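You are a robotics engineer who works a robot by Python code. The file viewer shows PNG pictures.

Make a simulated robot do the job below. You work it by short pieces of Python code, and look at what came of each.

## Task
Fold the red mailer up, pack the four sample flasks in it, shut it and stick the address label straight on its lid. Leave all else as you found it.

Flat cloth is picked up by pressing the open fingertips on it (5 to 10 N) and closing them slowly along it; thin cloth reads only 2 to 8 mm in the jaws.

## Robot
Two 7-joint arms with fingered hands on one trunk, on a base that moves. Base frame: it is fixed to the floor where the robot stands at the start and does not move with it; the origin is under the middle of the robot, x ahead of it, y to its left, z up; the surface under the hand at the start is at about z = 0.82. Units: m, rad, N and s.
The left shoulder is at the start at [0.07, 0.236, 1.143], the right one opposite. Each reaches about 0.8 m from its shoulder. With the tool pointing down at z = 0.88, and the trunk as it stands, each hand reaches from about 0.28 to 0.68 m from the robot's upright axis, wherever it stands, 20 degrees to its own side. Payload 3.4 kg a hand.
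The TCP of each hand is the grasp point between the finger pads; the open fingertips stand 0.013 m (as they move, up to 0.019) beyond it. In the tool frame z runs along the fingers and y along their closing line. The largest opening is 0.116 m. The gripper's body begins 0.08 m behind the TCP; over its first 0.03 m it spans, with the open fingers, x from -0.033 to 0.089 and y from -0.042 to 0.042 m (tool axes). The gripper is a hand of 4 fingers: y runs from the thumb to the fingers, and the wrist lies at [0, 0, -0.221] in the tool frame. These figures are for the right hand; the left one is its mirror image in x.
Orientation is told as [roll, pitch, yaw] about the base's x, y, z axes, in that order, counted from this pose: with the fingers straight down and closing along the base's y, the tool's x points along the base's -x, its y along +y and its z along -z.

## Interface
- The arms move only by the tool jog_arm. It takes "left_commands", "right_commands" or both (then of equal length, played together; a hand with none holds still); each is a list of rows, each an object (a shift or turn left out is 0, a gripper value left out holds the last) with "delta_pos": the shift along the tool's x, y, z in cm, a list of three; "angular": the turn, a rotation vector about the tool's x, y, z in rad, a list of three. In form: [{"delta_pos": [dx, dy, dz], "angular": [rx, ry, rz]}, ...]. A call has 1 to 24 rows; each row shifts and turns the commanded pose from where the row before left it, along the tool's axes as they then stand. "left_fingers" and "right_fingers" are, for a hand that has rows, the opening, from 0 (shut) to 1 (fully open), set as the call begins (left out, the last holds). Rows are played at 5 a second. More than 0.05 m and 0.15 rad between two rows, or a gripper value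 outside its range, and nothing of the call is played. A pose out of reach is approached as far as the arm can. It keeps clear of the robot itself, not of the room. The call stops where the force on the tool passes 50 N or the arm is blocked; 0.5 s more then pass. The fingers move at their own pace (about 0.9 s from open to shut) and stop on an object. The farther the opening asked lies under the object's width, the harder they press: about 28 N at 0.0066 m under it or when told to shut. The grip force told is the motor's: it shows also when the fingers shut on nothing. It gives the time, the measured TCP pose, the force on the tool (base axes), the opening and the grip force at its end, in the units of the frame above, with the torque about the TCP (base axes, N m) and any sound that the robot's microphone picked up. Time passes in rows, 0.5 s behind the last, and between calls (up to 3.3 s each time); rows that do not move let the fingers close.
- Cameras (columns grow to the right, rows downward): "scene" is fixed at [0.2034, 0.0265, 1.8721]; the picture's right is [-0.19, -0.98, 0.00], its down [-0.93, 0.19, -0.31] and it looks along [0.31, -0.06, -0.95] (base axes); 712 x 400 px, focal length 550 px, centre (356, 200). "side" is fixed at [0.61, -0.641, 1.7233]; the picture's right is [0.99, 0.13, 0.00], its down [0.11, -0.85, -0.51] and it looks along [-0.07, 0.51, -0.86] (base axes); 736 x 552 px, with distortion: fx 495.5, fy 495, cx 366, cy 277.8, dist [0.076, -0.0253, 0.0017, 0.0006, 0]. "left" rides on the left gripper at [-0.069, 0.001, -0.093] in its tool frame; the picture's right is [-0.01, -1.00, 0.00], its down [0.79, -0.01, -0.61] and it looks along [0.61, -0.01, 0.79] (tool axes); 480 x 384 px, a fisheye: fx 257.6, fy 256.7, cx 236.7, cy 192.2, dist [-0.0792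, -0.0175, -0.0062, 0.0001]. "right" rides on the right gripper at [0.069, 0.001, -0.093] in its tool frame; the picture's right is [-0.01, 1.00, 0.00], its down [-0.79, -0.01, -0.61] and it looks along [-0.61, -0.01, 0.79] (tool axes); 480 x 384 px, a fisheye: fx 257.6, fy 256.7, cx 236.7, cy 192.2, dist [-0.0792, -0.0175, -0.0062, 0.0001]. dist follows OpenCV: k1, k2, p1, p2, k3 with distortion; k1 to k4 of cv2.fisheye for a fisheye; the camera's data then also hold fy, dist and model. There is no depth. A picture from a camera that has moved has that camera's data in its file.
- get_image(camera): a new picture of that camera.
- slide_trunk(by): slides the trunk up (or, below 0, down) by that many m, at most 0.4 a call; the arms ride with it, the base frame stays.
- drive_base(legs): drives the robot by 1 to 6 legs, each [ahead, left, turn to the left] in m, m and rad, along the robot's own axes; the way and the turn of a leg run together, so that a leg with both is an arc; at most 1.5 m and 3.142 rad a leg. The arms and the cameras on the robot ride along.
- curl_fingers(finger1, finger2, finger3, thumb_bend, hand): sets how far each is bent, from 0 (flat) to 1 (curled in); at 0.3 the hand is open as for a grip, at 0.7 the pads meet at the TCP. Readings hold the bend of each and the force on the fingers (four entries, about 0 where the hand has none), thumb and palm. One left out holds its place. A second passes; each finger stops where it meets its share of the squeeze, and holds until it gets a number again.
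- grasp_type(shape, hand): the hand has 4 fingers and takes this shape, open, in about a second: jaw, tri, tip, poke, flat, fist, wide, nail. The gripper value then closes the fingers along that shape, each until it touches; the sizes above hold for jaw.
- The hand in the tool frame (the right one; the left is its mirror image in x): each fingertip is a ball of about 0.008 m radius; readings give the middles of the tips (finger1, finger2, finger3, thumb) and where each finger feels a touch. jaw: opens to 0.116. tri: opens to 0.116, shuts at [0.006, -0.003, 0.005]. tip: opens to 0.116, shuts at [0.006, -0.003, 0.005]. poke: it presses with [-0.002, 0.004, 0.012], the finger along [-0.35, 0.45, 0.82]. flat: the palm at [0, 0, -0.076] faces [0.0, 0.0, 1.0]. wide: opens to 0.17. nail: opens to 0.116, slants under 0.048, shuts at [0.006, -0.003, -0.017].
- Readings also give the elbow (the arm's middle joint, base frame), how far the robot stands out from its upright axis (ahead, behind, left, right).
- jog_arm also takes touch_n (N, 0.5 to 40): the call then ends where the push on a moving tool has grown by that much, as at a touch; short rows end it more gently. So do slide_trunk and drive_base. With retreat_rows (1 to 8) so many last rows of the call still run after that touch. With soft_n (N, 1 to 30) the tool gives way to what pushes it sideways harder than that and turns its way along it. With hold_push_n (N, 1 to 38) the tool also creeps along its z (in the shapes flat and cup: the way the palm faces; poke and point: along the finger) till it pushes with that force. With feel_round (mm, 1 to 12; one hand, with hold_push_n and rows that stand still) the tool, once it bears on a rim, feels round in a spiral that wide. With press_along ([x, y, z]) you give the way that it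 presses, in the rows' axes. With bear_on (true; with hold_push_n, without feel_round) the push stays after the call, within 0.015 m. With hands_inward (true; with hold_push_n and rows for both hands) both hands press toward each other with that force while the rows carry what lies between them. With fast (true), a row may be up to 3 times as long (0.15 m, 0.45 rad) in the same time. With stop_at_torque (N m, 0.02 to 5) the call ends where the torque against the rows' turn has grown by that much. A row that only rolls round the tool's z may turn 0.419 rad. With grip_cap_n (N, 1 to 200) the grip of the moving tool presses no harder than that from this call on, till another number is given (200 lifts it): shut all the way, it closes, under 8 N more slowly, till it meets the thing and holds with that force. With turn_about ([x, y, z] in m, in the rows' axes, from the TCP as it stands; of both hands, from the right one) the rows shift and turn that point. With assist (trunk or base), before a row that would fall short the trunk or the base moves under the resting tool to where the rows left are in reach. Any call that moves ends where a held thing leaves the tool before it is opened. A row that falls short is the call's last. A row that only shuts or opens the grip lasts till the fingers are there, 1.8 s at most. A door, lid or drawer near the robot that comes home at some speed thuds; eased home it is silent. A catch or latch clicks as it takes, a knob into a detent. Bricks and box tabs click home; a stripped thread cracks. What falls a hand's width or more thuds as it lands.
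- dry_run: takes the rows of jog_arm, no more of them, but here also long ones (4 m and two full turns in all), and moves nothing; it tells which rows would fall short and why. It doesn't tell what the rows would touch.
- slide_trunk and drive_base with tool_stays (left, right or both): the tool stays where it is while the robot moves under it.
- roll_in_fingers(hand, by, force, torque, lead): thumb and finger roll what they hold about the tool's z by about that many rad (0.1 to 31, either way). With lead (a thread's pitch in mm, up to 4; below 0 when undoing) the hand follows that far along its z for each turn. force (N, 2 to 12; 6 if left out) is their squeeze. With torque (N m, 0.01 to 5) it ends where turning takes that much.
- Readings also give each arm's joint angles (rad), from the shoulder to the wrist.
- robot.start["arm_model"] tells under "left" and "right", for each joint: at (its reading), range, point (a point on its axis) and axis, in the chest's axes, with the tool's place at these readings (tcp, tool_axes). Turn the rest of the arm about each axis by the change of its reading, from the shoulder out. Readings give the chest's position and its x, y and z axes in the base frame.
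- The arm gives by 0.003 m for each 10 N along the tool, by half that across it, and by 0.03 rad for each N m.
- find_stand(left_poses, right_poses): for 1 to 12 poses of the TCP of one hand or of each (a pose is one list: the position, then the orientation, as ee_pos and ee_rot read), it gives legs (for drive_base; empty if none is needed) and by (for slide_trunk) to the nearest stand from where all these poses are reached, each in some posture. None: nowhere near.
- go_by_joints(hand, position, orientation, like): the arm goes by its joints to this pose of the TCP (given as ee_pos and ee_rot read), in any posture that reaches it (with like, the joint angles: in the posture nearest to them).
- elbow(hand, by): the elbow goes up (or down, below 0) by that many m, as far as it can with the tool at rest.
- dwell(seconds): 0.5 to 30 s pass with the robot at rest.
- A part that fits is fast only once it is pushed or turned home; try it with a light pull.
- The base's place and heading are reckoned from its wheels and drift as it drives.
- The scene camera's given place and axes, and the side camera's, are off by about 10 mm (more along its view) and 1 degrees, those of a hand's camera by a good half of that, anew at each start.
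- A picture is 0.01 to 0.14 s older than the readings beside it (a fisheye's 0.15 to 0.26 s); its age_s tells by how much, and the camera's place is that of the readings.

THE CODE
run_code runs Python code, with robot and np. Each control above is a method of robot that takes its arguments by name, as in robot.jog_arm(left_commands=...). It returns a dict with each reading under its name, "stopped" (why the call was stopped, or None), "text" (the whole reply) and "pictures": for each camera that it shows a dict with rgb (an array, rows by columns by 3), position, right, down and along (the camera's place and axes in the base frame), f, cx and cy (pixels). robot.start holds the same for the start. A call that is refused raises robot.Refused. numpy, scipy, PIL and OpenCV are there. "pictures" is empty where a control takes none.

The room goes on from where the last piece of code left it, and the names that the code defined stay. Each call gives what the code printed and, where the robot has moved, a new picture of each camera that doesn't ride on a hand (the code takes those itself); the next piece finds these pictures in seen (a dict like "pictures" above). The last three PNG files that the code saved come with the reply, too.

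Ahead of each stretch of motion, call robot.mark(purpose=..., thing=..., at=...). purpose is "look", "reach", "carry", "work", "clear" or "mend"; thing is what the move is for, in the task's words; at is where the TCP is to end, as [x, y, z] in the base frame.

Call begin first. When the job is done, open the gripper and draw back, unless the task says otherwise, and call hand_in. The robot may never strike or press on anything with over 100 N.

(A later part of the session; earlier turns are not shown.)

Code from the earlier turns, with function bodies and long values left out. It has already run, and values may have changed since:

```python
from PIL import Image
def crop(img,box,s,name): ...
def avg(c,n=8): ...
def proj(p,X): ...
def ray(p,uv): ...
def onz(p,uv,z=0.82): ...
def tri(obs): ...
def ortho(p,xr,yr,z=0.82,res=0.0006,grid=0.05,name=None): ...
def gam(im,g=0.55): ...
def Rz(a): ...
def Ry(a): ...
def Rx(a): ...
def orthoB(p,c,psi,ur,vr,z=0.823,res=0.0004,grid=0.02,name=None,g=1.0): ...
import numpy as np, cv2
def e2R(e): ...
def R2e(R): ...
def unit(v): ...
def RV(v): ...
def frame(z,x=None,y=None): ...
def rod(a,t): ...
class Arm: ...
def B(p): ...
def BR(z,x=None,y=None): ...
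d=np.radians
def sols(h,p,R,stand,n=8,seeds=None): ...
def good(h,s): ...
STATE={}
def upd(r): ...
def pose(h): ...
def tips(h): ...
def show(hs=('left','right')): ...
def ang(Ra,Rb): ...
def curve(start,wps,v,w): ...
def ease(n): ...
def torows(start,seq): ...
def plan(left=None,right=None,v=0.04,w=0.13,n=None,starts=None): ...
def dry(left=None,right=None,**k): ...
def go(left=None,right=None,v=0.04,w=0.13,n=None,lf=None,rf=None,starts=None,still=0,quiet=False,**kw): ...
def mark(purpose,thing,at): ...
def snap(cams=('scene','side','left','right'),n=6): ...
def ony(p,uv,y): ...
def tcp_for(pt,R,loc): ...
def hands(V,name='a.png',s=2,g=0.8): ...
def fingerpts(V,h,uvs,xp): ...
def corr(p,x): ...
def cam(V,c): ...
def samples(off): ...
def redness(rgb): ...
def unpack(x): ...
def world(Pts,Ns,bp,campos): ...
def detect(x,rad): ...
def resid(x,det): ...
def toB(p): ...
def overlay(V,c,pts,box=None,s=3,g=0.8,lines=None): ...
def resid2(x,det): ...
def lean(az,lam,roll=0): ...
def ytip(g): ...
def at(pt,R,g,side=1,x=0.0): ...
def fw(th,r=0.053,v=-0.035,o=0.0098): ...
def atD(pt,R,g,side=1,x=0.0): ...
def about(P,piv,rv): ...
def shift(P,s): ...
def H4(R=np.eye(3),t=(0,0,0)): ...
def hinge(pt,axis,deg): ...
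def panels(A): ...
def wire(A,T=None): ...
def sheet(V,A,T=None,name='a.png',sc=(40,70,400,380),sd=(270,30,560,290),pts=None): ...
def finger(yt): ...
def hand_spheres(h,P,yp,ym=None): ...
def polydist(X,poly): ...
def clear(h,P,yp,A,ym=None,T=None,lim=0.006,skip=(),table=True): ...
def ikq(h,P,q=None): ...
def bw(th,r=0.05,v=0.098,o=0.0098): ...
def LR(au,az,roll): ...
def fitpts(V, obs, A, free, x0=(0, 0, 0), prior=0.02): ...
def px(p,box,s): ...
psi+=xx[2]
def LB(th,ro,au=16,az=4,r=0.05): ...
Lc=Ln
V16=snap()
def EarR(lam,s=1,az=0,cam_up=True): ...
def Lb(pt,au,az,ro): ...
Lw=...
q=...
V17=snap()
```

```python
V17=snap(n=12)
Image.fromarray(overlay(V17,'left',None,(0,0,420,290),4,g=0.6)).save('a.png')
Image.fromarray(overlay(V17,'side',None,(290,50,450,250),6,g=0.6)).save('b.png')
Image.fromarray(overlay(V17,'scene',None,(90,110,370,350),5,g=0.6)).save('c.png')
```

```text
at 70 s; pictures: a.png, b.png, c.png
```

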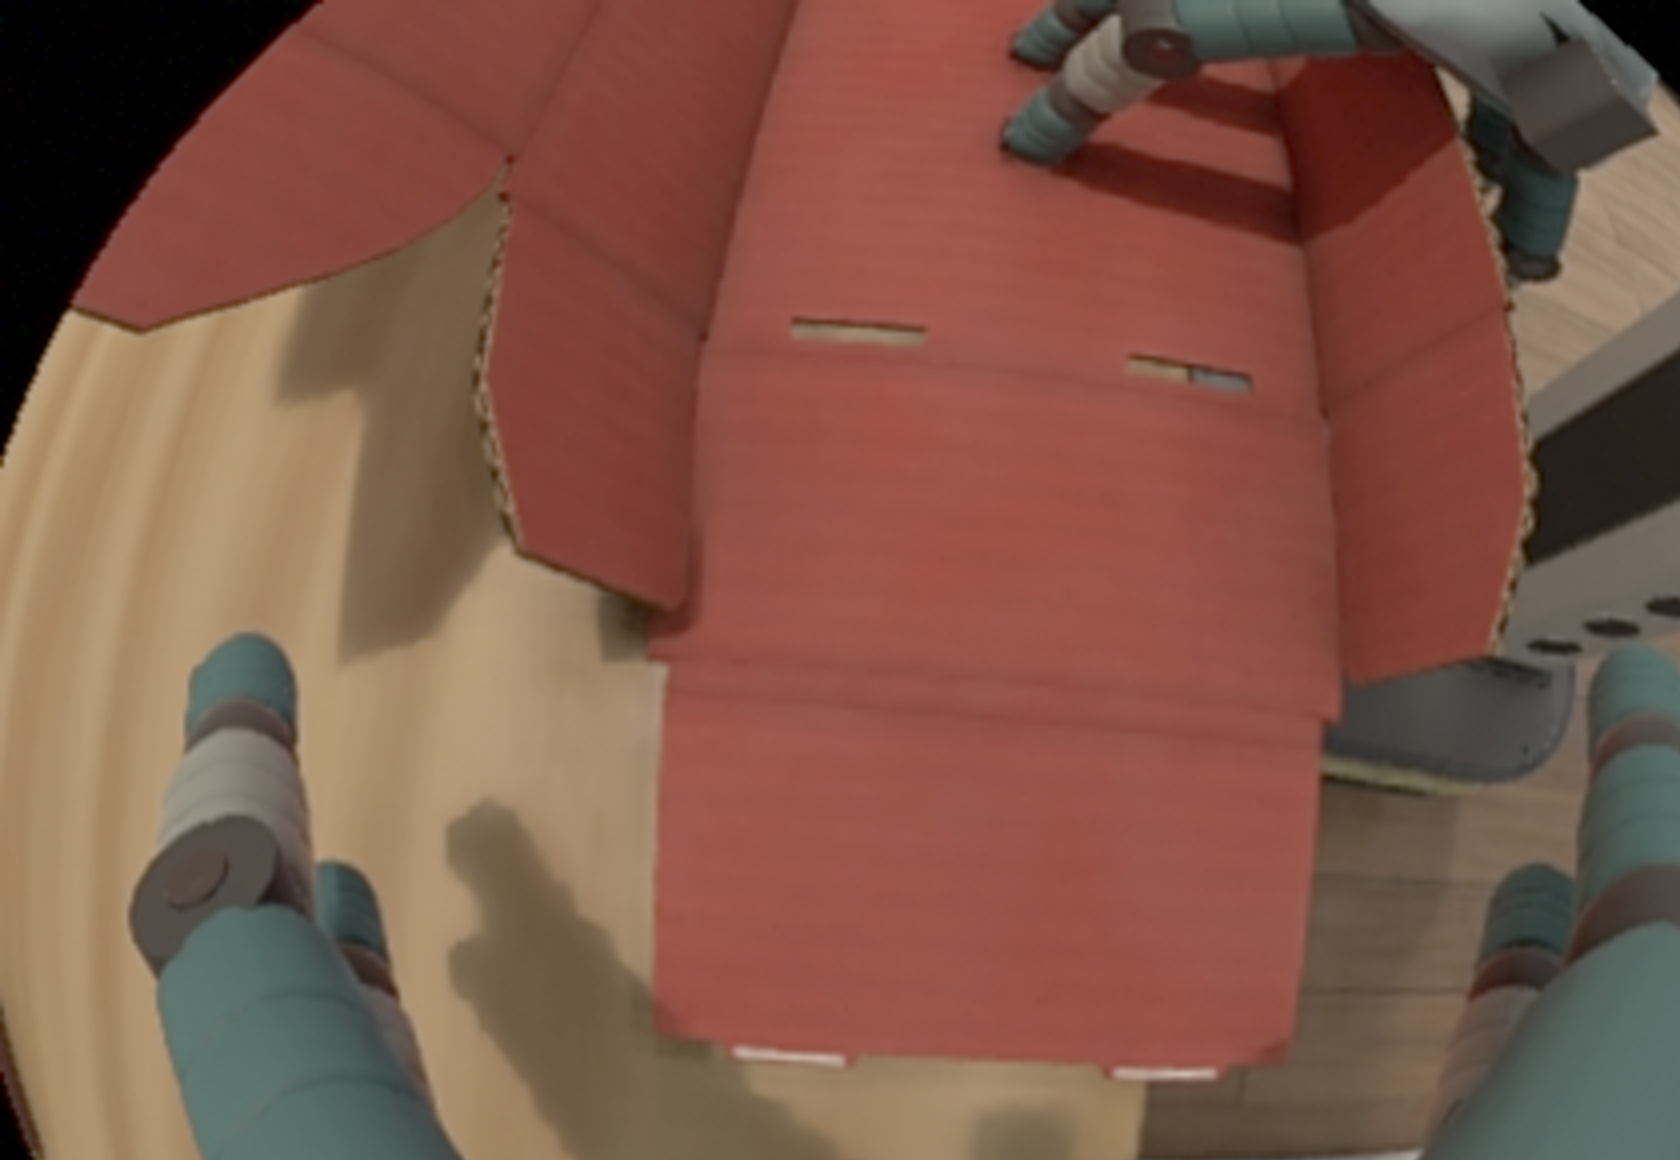

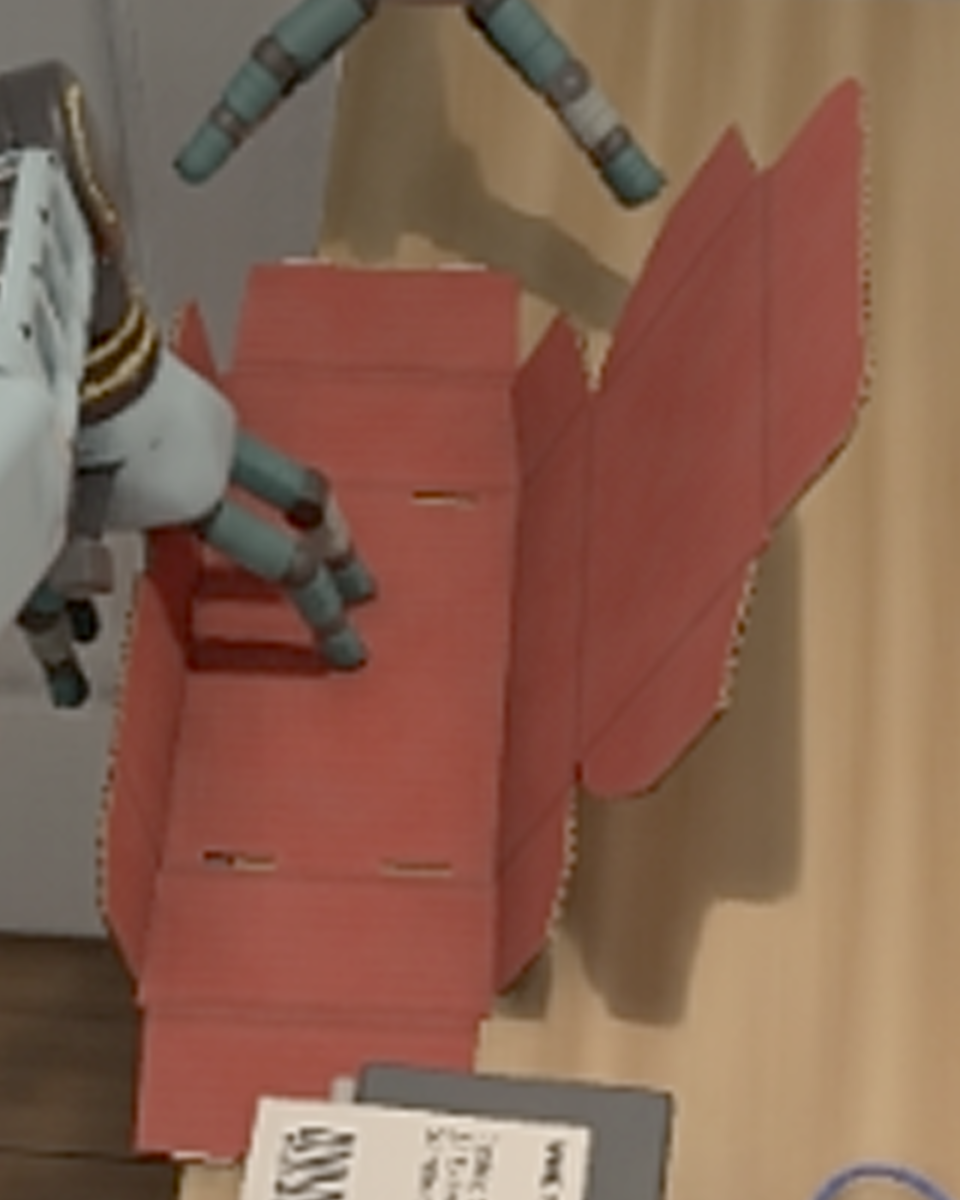

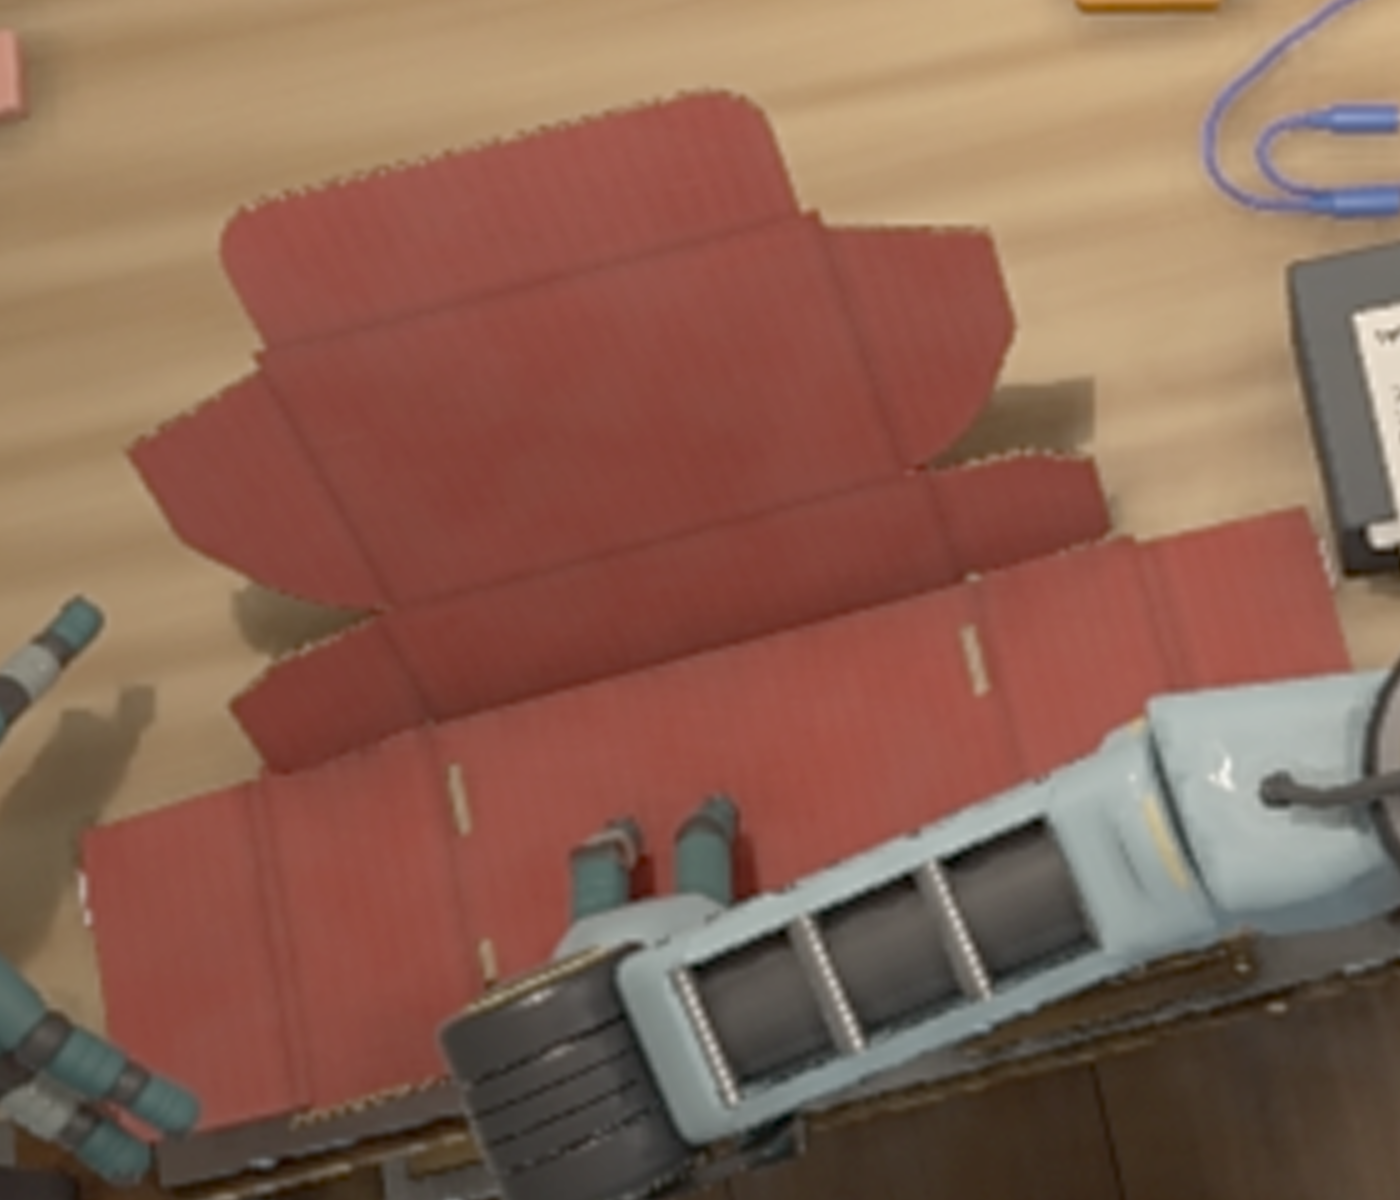

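```python
L_=lambda p:px(p,(0,0),4); Sd=lambda p:px(p,(290,50),6); Sc=lambda p:px(p,(90,110),5)
obs=[('left','floor',(35,101.5),L_((859,332))),('left','floor',(-35,101.5),L_((1189,373))),('left','eBL',(129,106),L_((503,200))),('left','eBL',(113,167),L_((518,552))),('left','eBL',(127,141),L_((483,385))),
('left','eFL',(-113,167),L_((1495,652))),('left','eFL',(-129,106),L_((1510,308))),('left','dustL',(190,152.5),L_((142,332))),
('scene','floor',(35,101.5),Sc((459,799))),('scene','floor',(35,-101.5),Sc((974,660))),('scene','lid',(261,97),Sc((256,354))),('scene','lid',(261,-97),Sc((818,211))),('scene','dustL',(234,152.5),Sc((127,451))),('scene','dustR',(234,-152.5),Sc((989,229))),('scene','eBR',(113,-167),Sc((1093,457))),('scene','eBL',(113,167),Sc((229,706))),
('side','floor',(35,-101.5),Sd((418,868))),('side','floor',(-35,-101.5),Sd((240,860))),('side','floor',(35,101.5),Sd((445,497))),('side','dustL',(234,152.5),Sd((734,125))),('side','dustR',(234,-152.5),Sd((724,712))),('side','eFL',(-113,167),Sd((191,298))),('side','lid',(261,97),Sd((763,172)))]
xx=fitpts(V17,obs,dict(front=80,back=66,eBL=10,lid=-5),['front','back','lid','eBL','dustL'])
```

```text
pose [-0.0007  0.0024  0.0149] {'front': np.float64(79.5), 'back': np.float64(63.3), 'lid': np.float64(-2.3), 'eBL': np.float64(7.4), 'dustL': np.float64(-0.1)} res [ 0.1 -1.5  1.5 -1.4  1.   0.5 -0.1  0.2 -1.7 -3.2 -0.4 -0.6  0.1  0.4
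 -2.8 -1.1 -1.1  0.7 -1.   0.4 -1.5  0.2 -1.7 -0.1 -1.5  0.7 -1.   0.3
 -0.5  1.3 -1.2  0.9 -0.8 -0.4 -0.8 -0.2 -0.7 -0.3 -0.6 -0.4 -0.1  0.2
 -0.4 -0.5  1.1 -1. ]
at 70 s; pictures: none, as the robot has not moved
```

```python
Image.fromarray(overlay(V16,'left',None,(60,0,440,360),4,g=0.6)).save('a.png')
Image.fromarray(overlay(V16,'side',None,(270,40,400,250),6,g=0.6)).save('b.png')
Image.fromarray(overlay(V16,'scene',None,(90,190,370,360),5,g=0.6)).save('c.png')
```

```text
at 70 s; pictures: a.png, b.png, c.png
```

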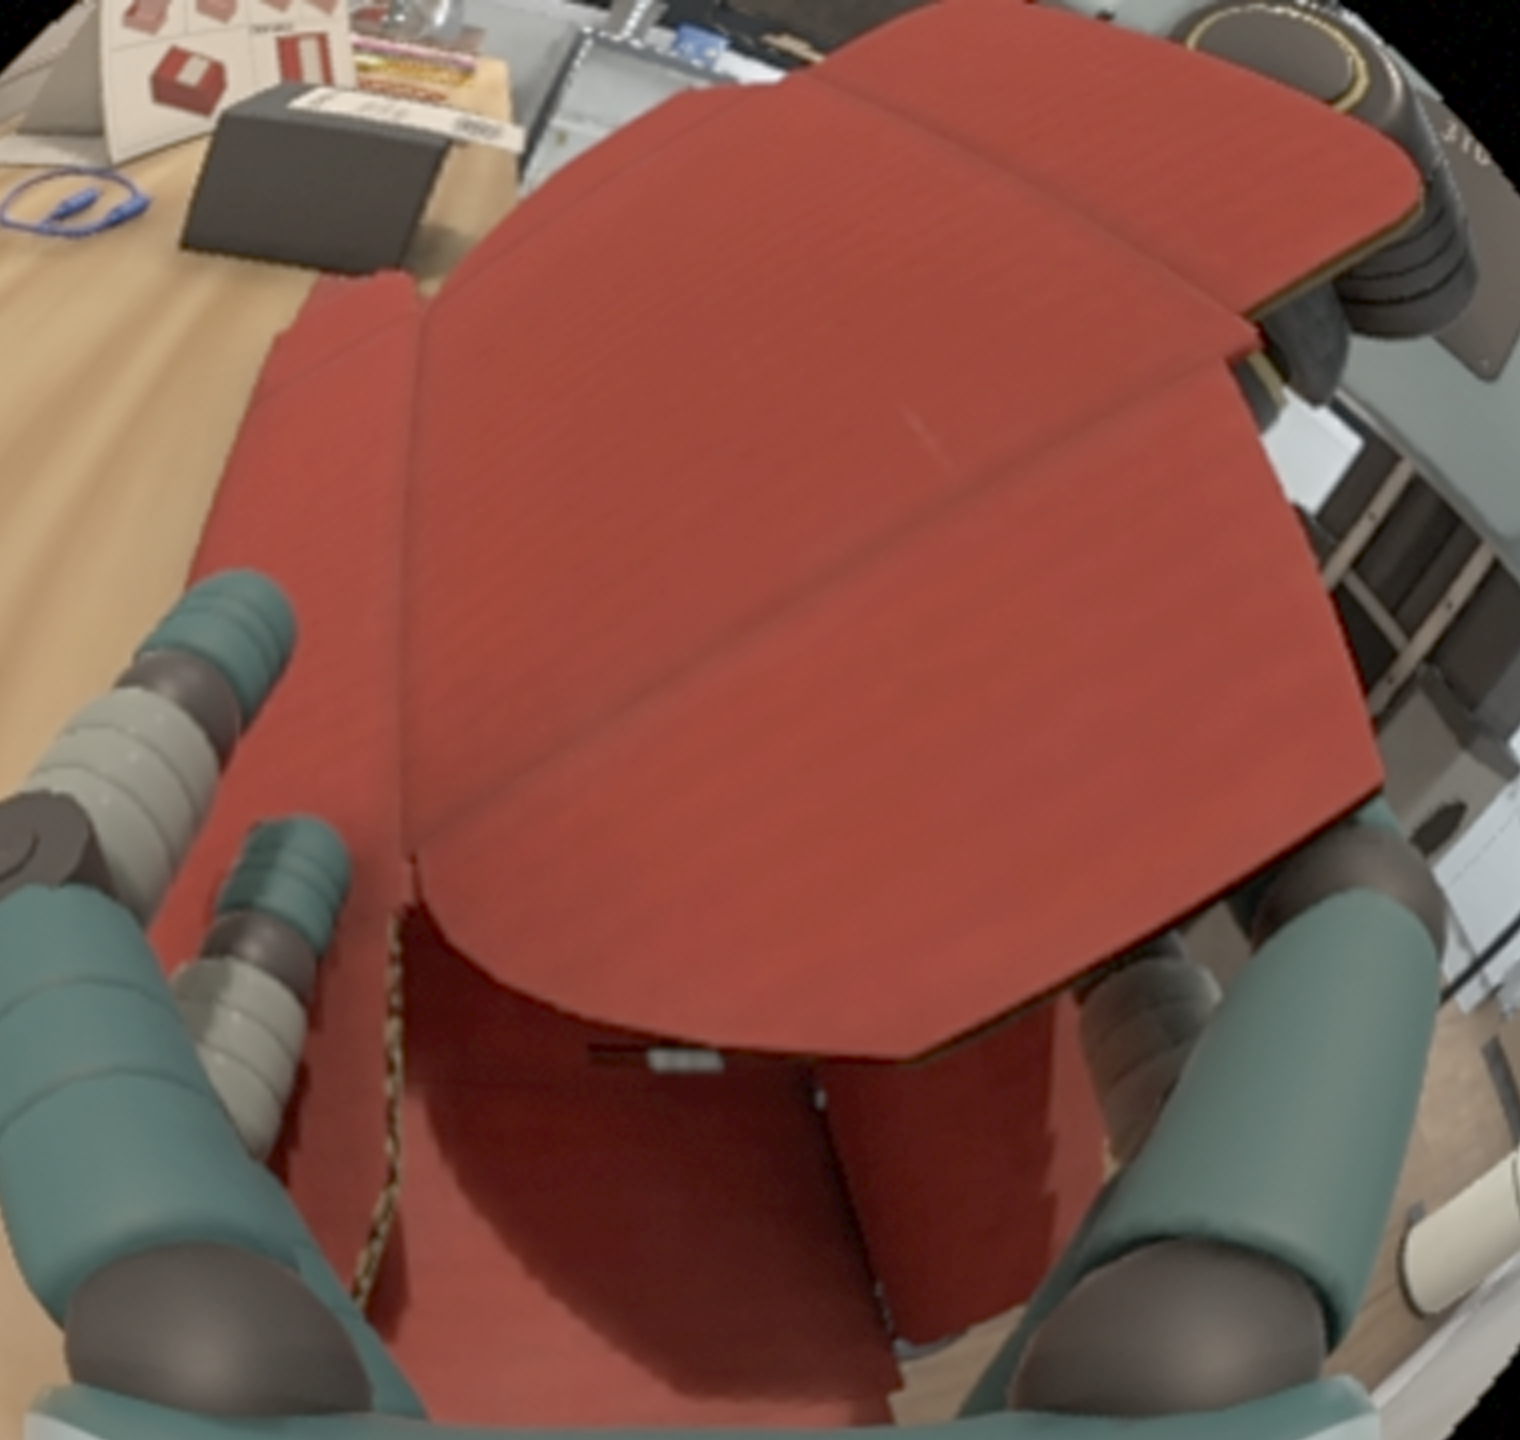

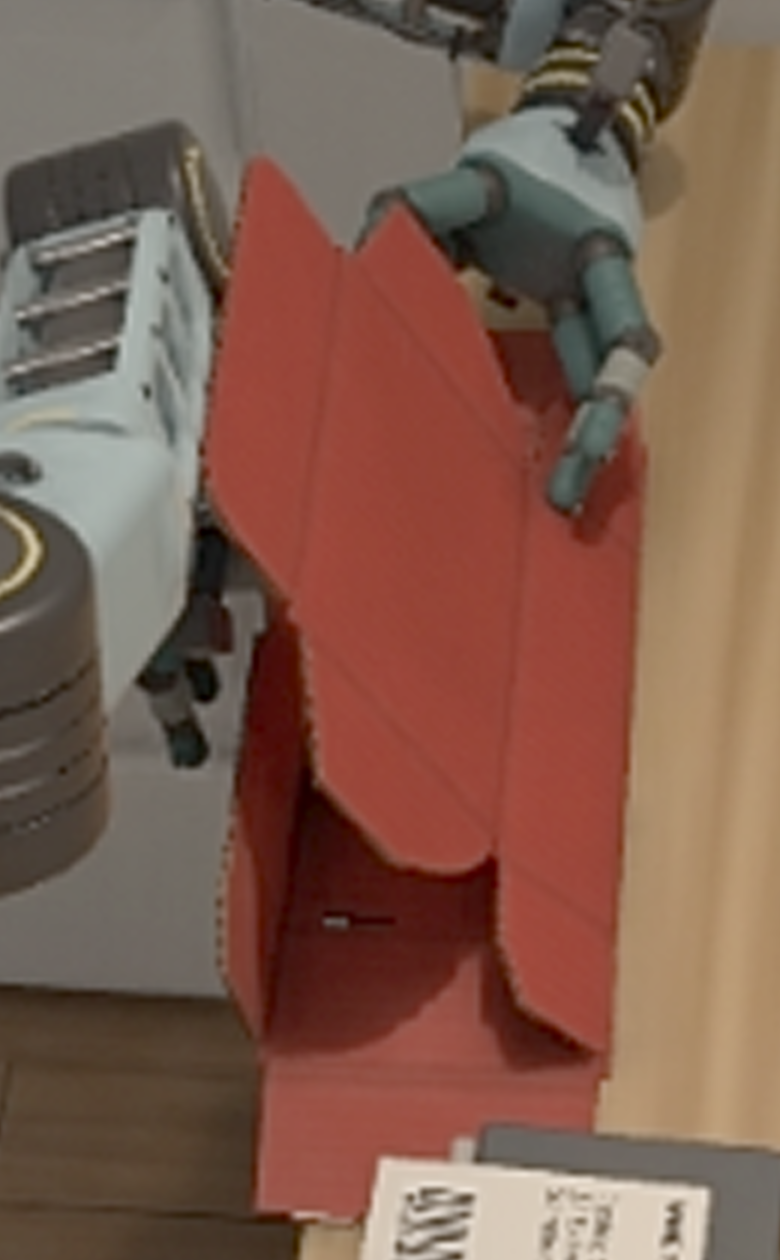

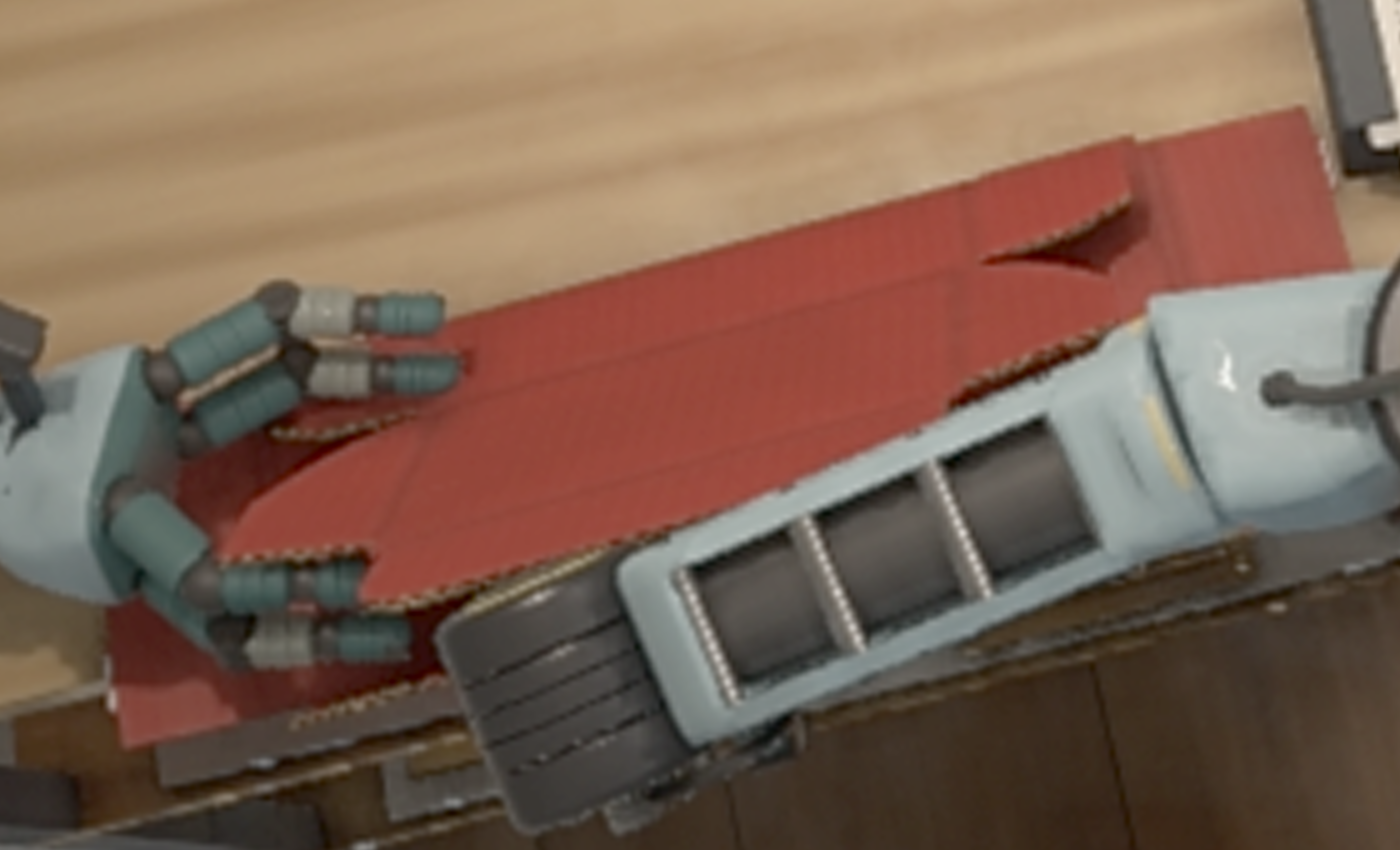

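```python
xx17=xx.copy()
L_=lambda p:px(p,(60,0),4); Sd=lambda p:px(p,(270,40),6); Sc=lambda p:px(p,(90,190),5)
obs=[('left','eBL',(129,106),L_((397,912))),('left','dustL',(190,152.5),L_((912,1058))),('left','dustL',(234,152.5),L_((1382,785))),('left','lid',(261,97),L_((1260,335))),('left','tuck',(300,92),L_((1415,210))),('left','floor',(-48.5,101.5),L_((722,1062))),
('side','floor',(-48.5,-101.5),Sd((324,920))),('side','dustL',(234,152.5),Sd((398,203))),('side','dustR',(234,-152.5),Sd((318,782))),('side','lid',(261,-97),Sd((292,605))),('side','eBR',(129,-106),Sd((497,868))),('side','lid',(261,97),Sd((343,250))),('side','tuck',(317,80),Sd((255,155))),
('scene','t2R',(60.5,-243),Sc((1304,106))),('scene','t2L',(-60.5,243),Sc((125,746))),('scene','eBR',(113,-167),Sc((1130,200))),('scene','eBR',(129,-106),Sc((988,260))),('scene','dustL',(234,152.5),Sc((222,558))),('scene','eBL',(113,167),Sc((275,431))),('scene','tuck',(317,80),Sc((362,605)))]
xx=fitpts(V16,obs,dict(front=80,back=138,eBL=3,lid=-15),['back','lid','tuck','eBL','dustL'])
```

```text
pose [-0.0018  0.001   0.0075] {'back': np.float64(134.6), 'lid': np.float64(-12.2), 'tuck': np.float64(-4.2), 'eBL': np.float64(2.3), 'dustL': np.float64(-2.5)} res [-2.8  2.5  0.4 -0.4 -0.5  0.1 -0.2 -0.5 -2.  -0.   1.9 -0.4 -1.4 -0.2
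  0.1 -0.4 -0.4  0.6 -1.1  2.2 -0.3 -0.9 -0.6 -0.7 -0.5  0.2  0.8  1.6
 -0.4  0.9  0.4  0.5 -1.9  0.9 -1.4  0.1 -3.1  1.6  4.2 -0.8]
at 70 s; pictures: none, as the robot has not moved
```

```python
xx=xx17; cB=B((xx[0],xx[1],0)); psi+=xx[2]*0.8
Lw=[Lb((0.108,0.195,0.042),3,30,56),Lb(bw(52,v=0.15),5,14,50),Lb(bw(58,v=0.102),8,4,46),LB(80,50,au=12,az=2,r=0.052),LB(100,57,r=0.053),LB(115,61,r=0.054),LB(129,63,r=0.053)]
q=None
for P_ in Lw[:3]:
    q,e,el,wr=ikq('left',P_,q); print(q.round(2),round(e,4),el.round(2),wr.round(2),'|',clear('left',P_,ytip(.8),dict(front=80,back=63,lid=-3,eBL=7),lim=0.004))
dry(left=Lw)
mark('mend','red mailer back wall',Lw[-1][0])
go(left=Lw[:3],v=0.025,w=0.12,lf=0.555); print(STATE['left_fingertips'])
```

```text
[ 0.72  1.06 -0.65  1.15 -0.93  1.61 -2.53] 0.0 [0.21 0.54 1.04] [0.51 0.59 1.02] | 
[ 0.69  0.91 -0.63  0.97 -0.77  1.69 -2.6 ] 0.0001 [0.23 0.51 1.01] [0.52 0.58 0.96] | 
[ 0.69  0.79 -0.63  0.9  -0.69  1.74 -2.57] 0.0 [0.25 0.49 1.  ] [0.54 0.55 0.93] | 
13 rows: every row is in reach
left fingertips at the last pose, as now bent (base frame): [[0.54, 0.321, 0.886], [0.523, 0.327, 0.852], [0.358, 0.355, 0.935], [0.375, 0.348, 0.968]]
10 rows
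t 72.4 stopped None base [0.0315, 0.0673, -0.003] chest [0.0297, 0.0703, 1.1384]
  left pos [0.5198, 0.3266, 0.9082] rot [-1.474, -0.804, -0.136] F [-0.4, 0.7, -0.8] M [0.0, 0.01, -0.02] gap 0.0944 gf 0.1 ff [0.0, 0.1, 0.0, 0.0, 0.0, 0.1]
     q [0.691, 0.826, -0.682, 0.934, -0.637, 1.714, -2.59] elbow [0.2459, 0.4942, 0.9992]
  > right_touch: [-, -, [-0.0187, -0.0607, 0.0091], [0.0188, -0.0612, 0.0093]]
  > left joints allow a turn about the tool's z of: [0.524, -5.934]
[[-0.0196, 0.0546, 0.0051], [0.0189, 0.0547, 0.0049], [0.0186, -0.0547, 0.0051], [-0.019, -0.0555, 0.0049]]
at 72 s; pictures: scene, side
```

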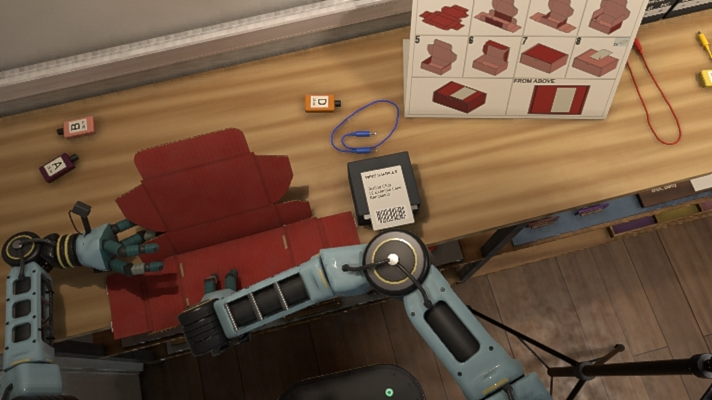

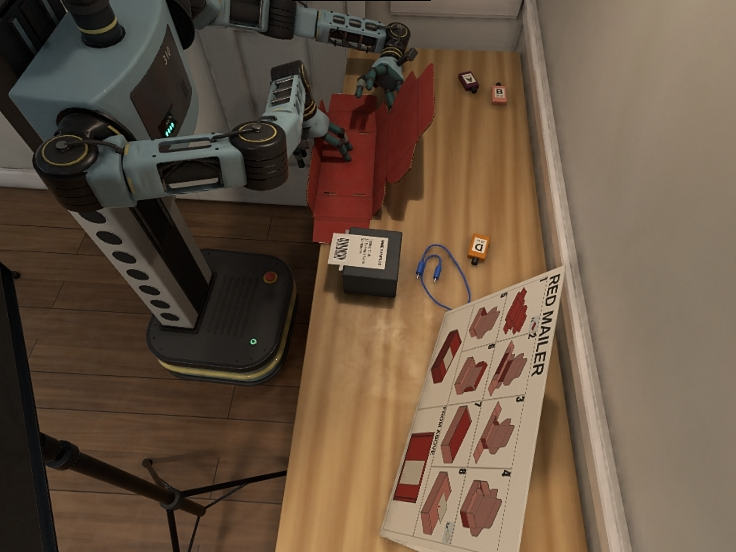

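```python
mark('work','red mailer back wall',Lw[-1][0])
go(left=Lw[3:],v=0.009,w=0.1); Lc=Lw[-1]
print(toB(tips('left')).round(4))
for s_ in (1,2,3,4):
    r=upd(robot.dwell(seconds=s_)); print(STATE['t'],STATE['left_finger forces'],STATE.get('left_mean force'),toB(tips('left'))[1].round(4))
V18=snap(); sheet(V18,dict(front=80,back=127,lid=-4,eBL=3))
```

```text
10 rows
t 74.9 stopped None base [0.0315, 0.0673, -0.003] chest [0.0302, 0.0704, 1.1384]
  left pos [0.4503, 0.3248, 0.9132] rot [-1.398, -1.112, -0.356] F [3.5, 0.0, 0.6] M [0.0, -0.22, 0.05] gap 0.0945 gf 0.1 ff [0.0, 3.8, 0.0, 0.1, 0.4, 0.1]
     q [0.473, 0.972, -0.585, 1.234, -0.604, 1.731, -2.897] elbow [0.1981, 0.523, 0.999]
  > left_touch: [-, [0.0237, 0.0527, 0.006], -, [-0.0261, -0.0501, -0.036]]
  > right_touch: [-, -, [-0.019, -0.0609, 0.0093], [0.0196, -0.0602, 0.0084]]
  > left joints allow a turn about the tool's z of: [0.175, -6.283]
[[ 0.0598  0.091   0.0836]
 [ 0.0453  0.0984  0.0482]
 [-0.0512  0.1209  0.097 ]
 [-0.0367  0.1144  0.1311]]
75.9 [0.0, 4.0, 0.0, 0.0, 0.5, 0.0] [3.9, -0.25, 0.1] [0.0446 0.0987 0.0492]
77.9 [0.1, 3.9, 0.0, 0.1, 0.5, 0.0] [4.28, 0.13, 0.15] [0.0445 0.0977 0.0491]
80.9 [0.0, 4.8, 0.1, 0.0, 0.9, 0.0] [3.82, 0.25, 0.14] [0.0417 0.0977 0.0503]
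84.9 [0.1, 3.9, 0.0, 0.1, 0.5, 0.1] [3.9, -0.78, 0.28] [0.0413 0.0989 0.0477]
at 85 s; pictures: scene, side, a.png, h_a.png
```

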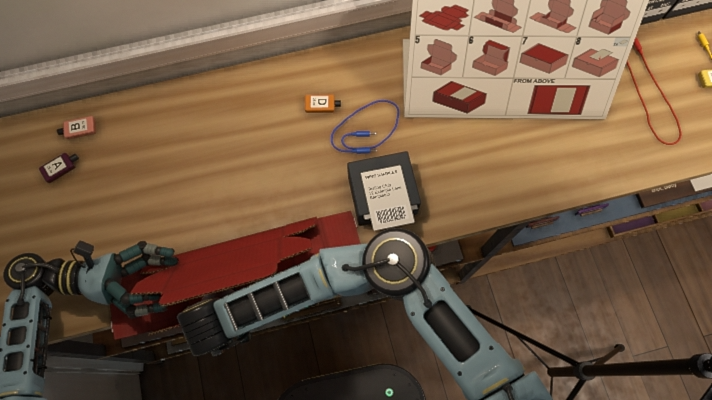

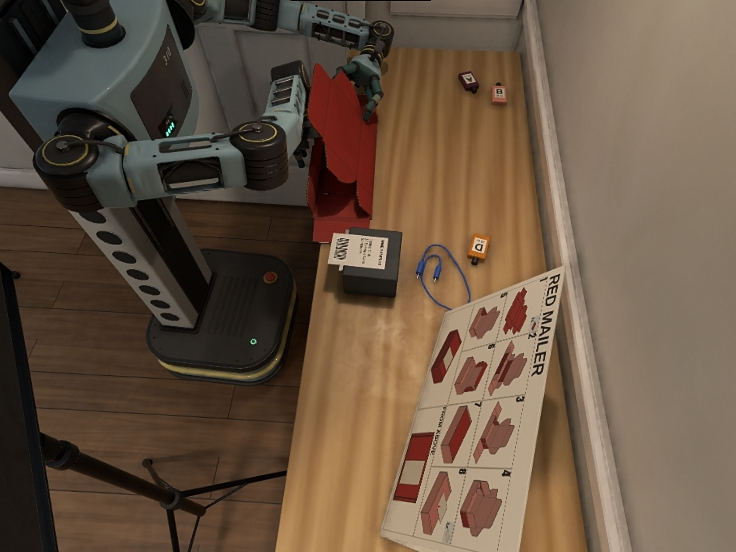

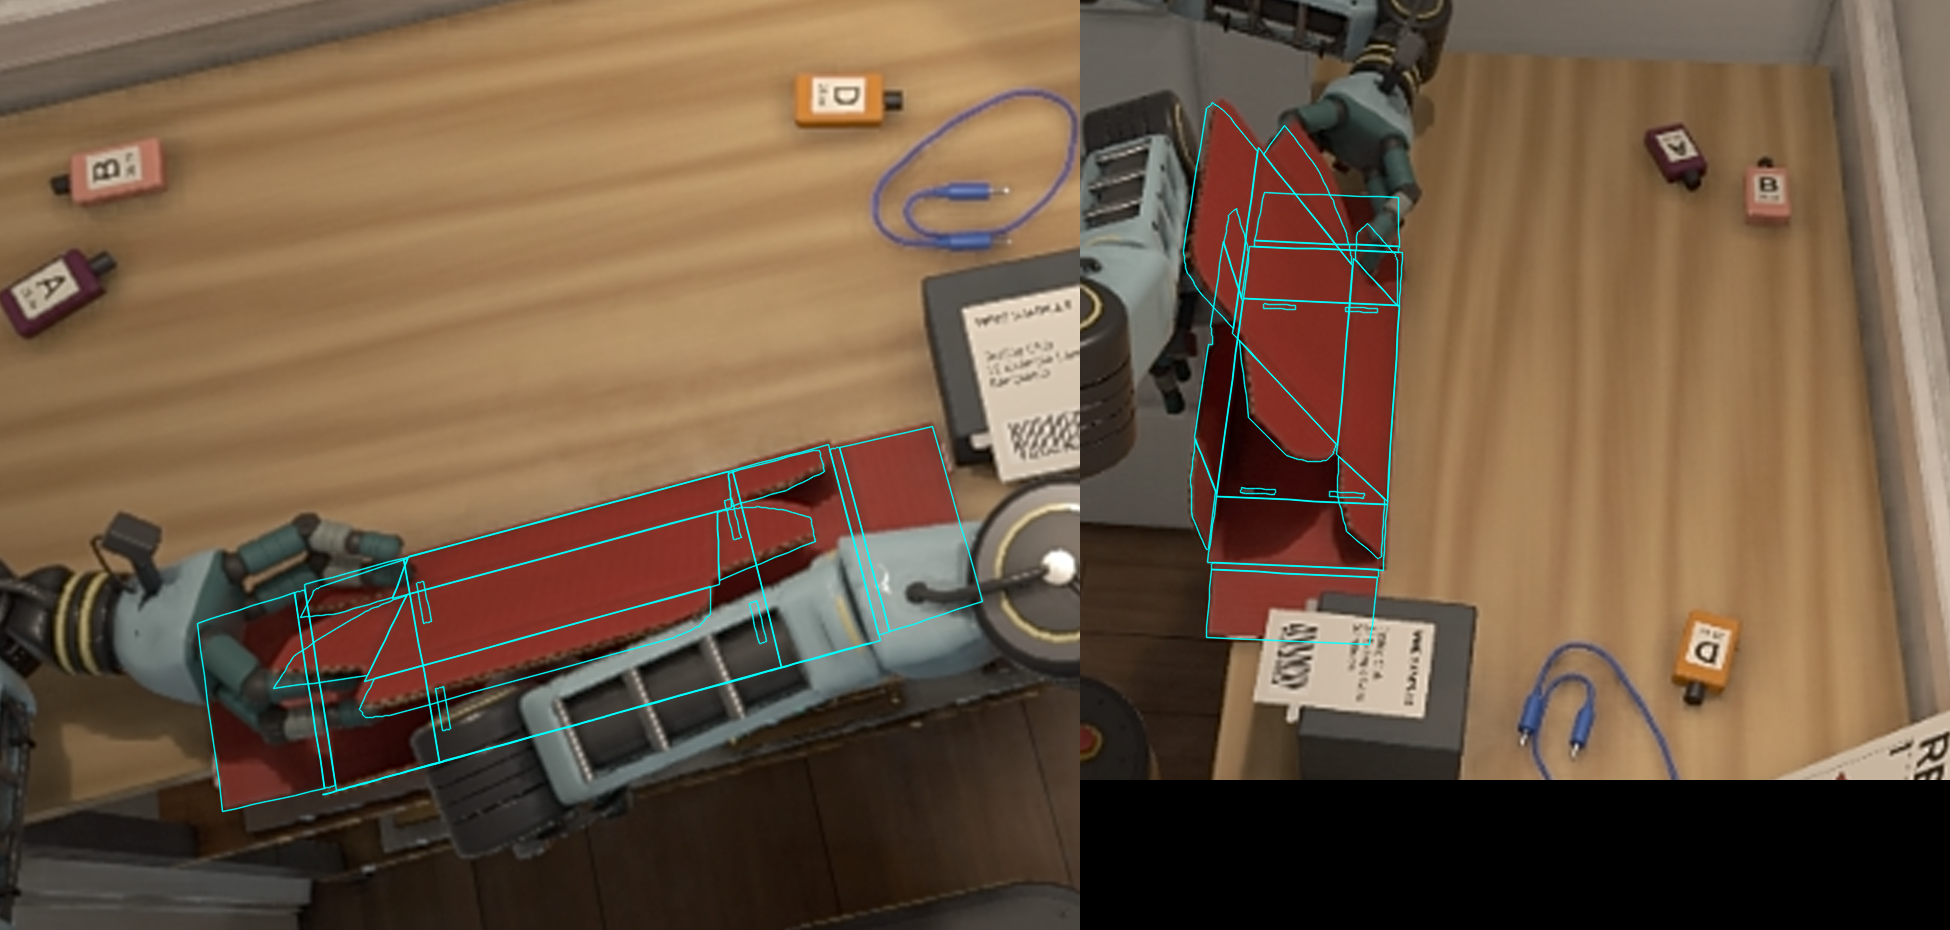

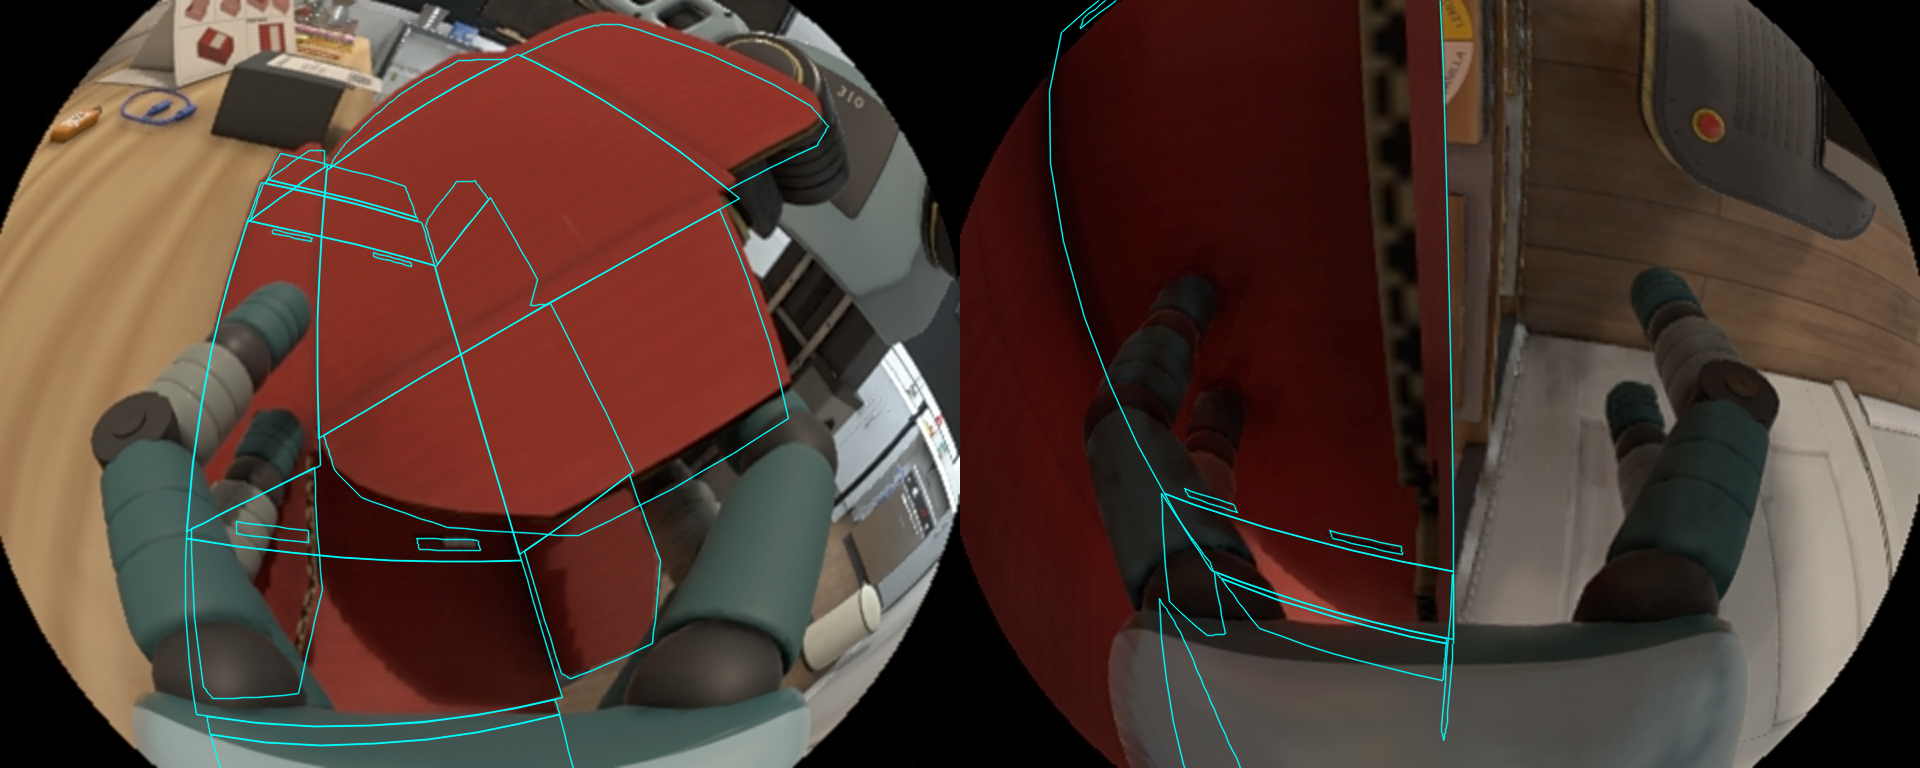

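```python
print(STATE['left_fingertips'],STATE['left_bend'],STATE['left_grasp_force'])
Lw=[LB(110,60,r=0.053),LB(90,55,r=0.053,au=13),LB(70,52,r=0.052,au=10,az=4)]
mark('work','red mailer back wall',Lw[-1][0])
go(left=Lw,v=0.012,w=0.1,starts={'left':Lc},still=2); Lc=Lw[-1]
print(STATE['left_fingertips'])
V19=snap(); sheet(V19,dict(front=80,back=75,lid=-2,eBL=5))
```

```text
[[-0.0189, 0.0432, 0.0053], [0.0195, 0.0526, 0.005], [0.0183, -0.0442, 0.0039], [-0.0186, -0.0453, 0.0046]] [0.46, 0.4, 0.45, 0.44] 1.2
9 rows
t 87.3 stopped None base [0.0315, 0.0673, -0.003] chest [0.0303, 0.0696, 1.1388]
  left pos [0.5095, 0.3238, 0.9184] rot [-1.453, -0.903, -0.195] F [-0.2, -0.2, -1.0] M [-0.02, -0.03, -0.01] gap 0.0936 gf 0.3 ff [0.1, 0.8, 0.1, 0.1, 0.1, 0.0]
     q [0.653, 0.85, -0.641, 1.014, -0.649, 1.721, -2.658] elbow [0.2362, 0.4996, 0.9988]
  > left_mean force: [0.77, -0.13, -0.57]
  > left_touch: [-, [0.021, 0.0491, 0.0056], -, -]
  > right_mean force: [-4.77, -0.82, 17.79]
  > right_touch: [-, -, [-0.0186, -0.0605, 0.0085], [0.0192, -0.0606, 0.009]]
  > left joints allow a turn about the tool's z of: [0.349, -5.934]
[[-0.0194, 0.0552, 0.005], [0.0194, 0.0565, 0.0048], [0.0191, -0.0554, 0.0042], [-0.0188, -0.0556, 0.0051]]
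at 87 s; pictures: scene, side, a.png, h_a.png
```

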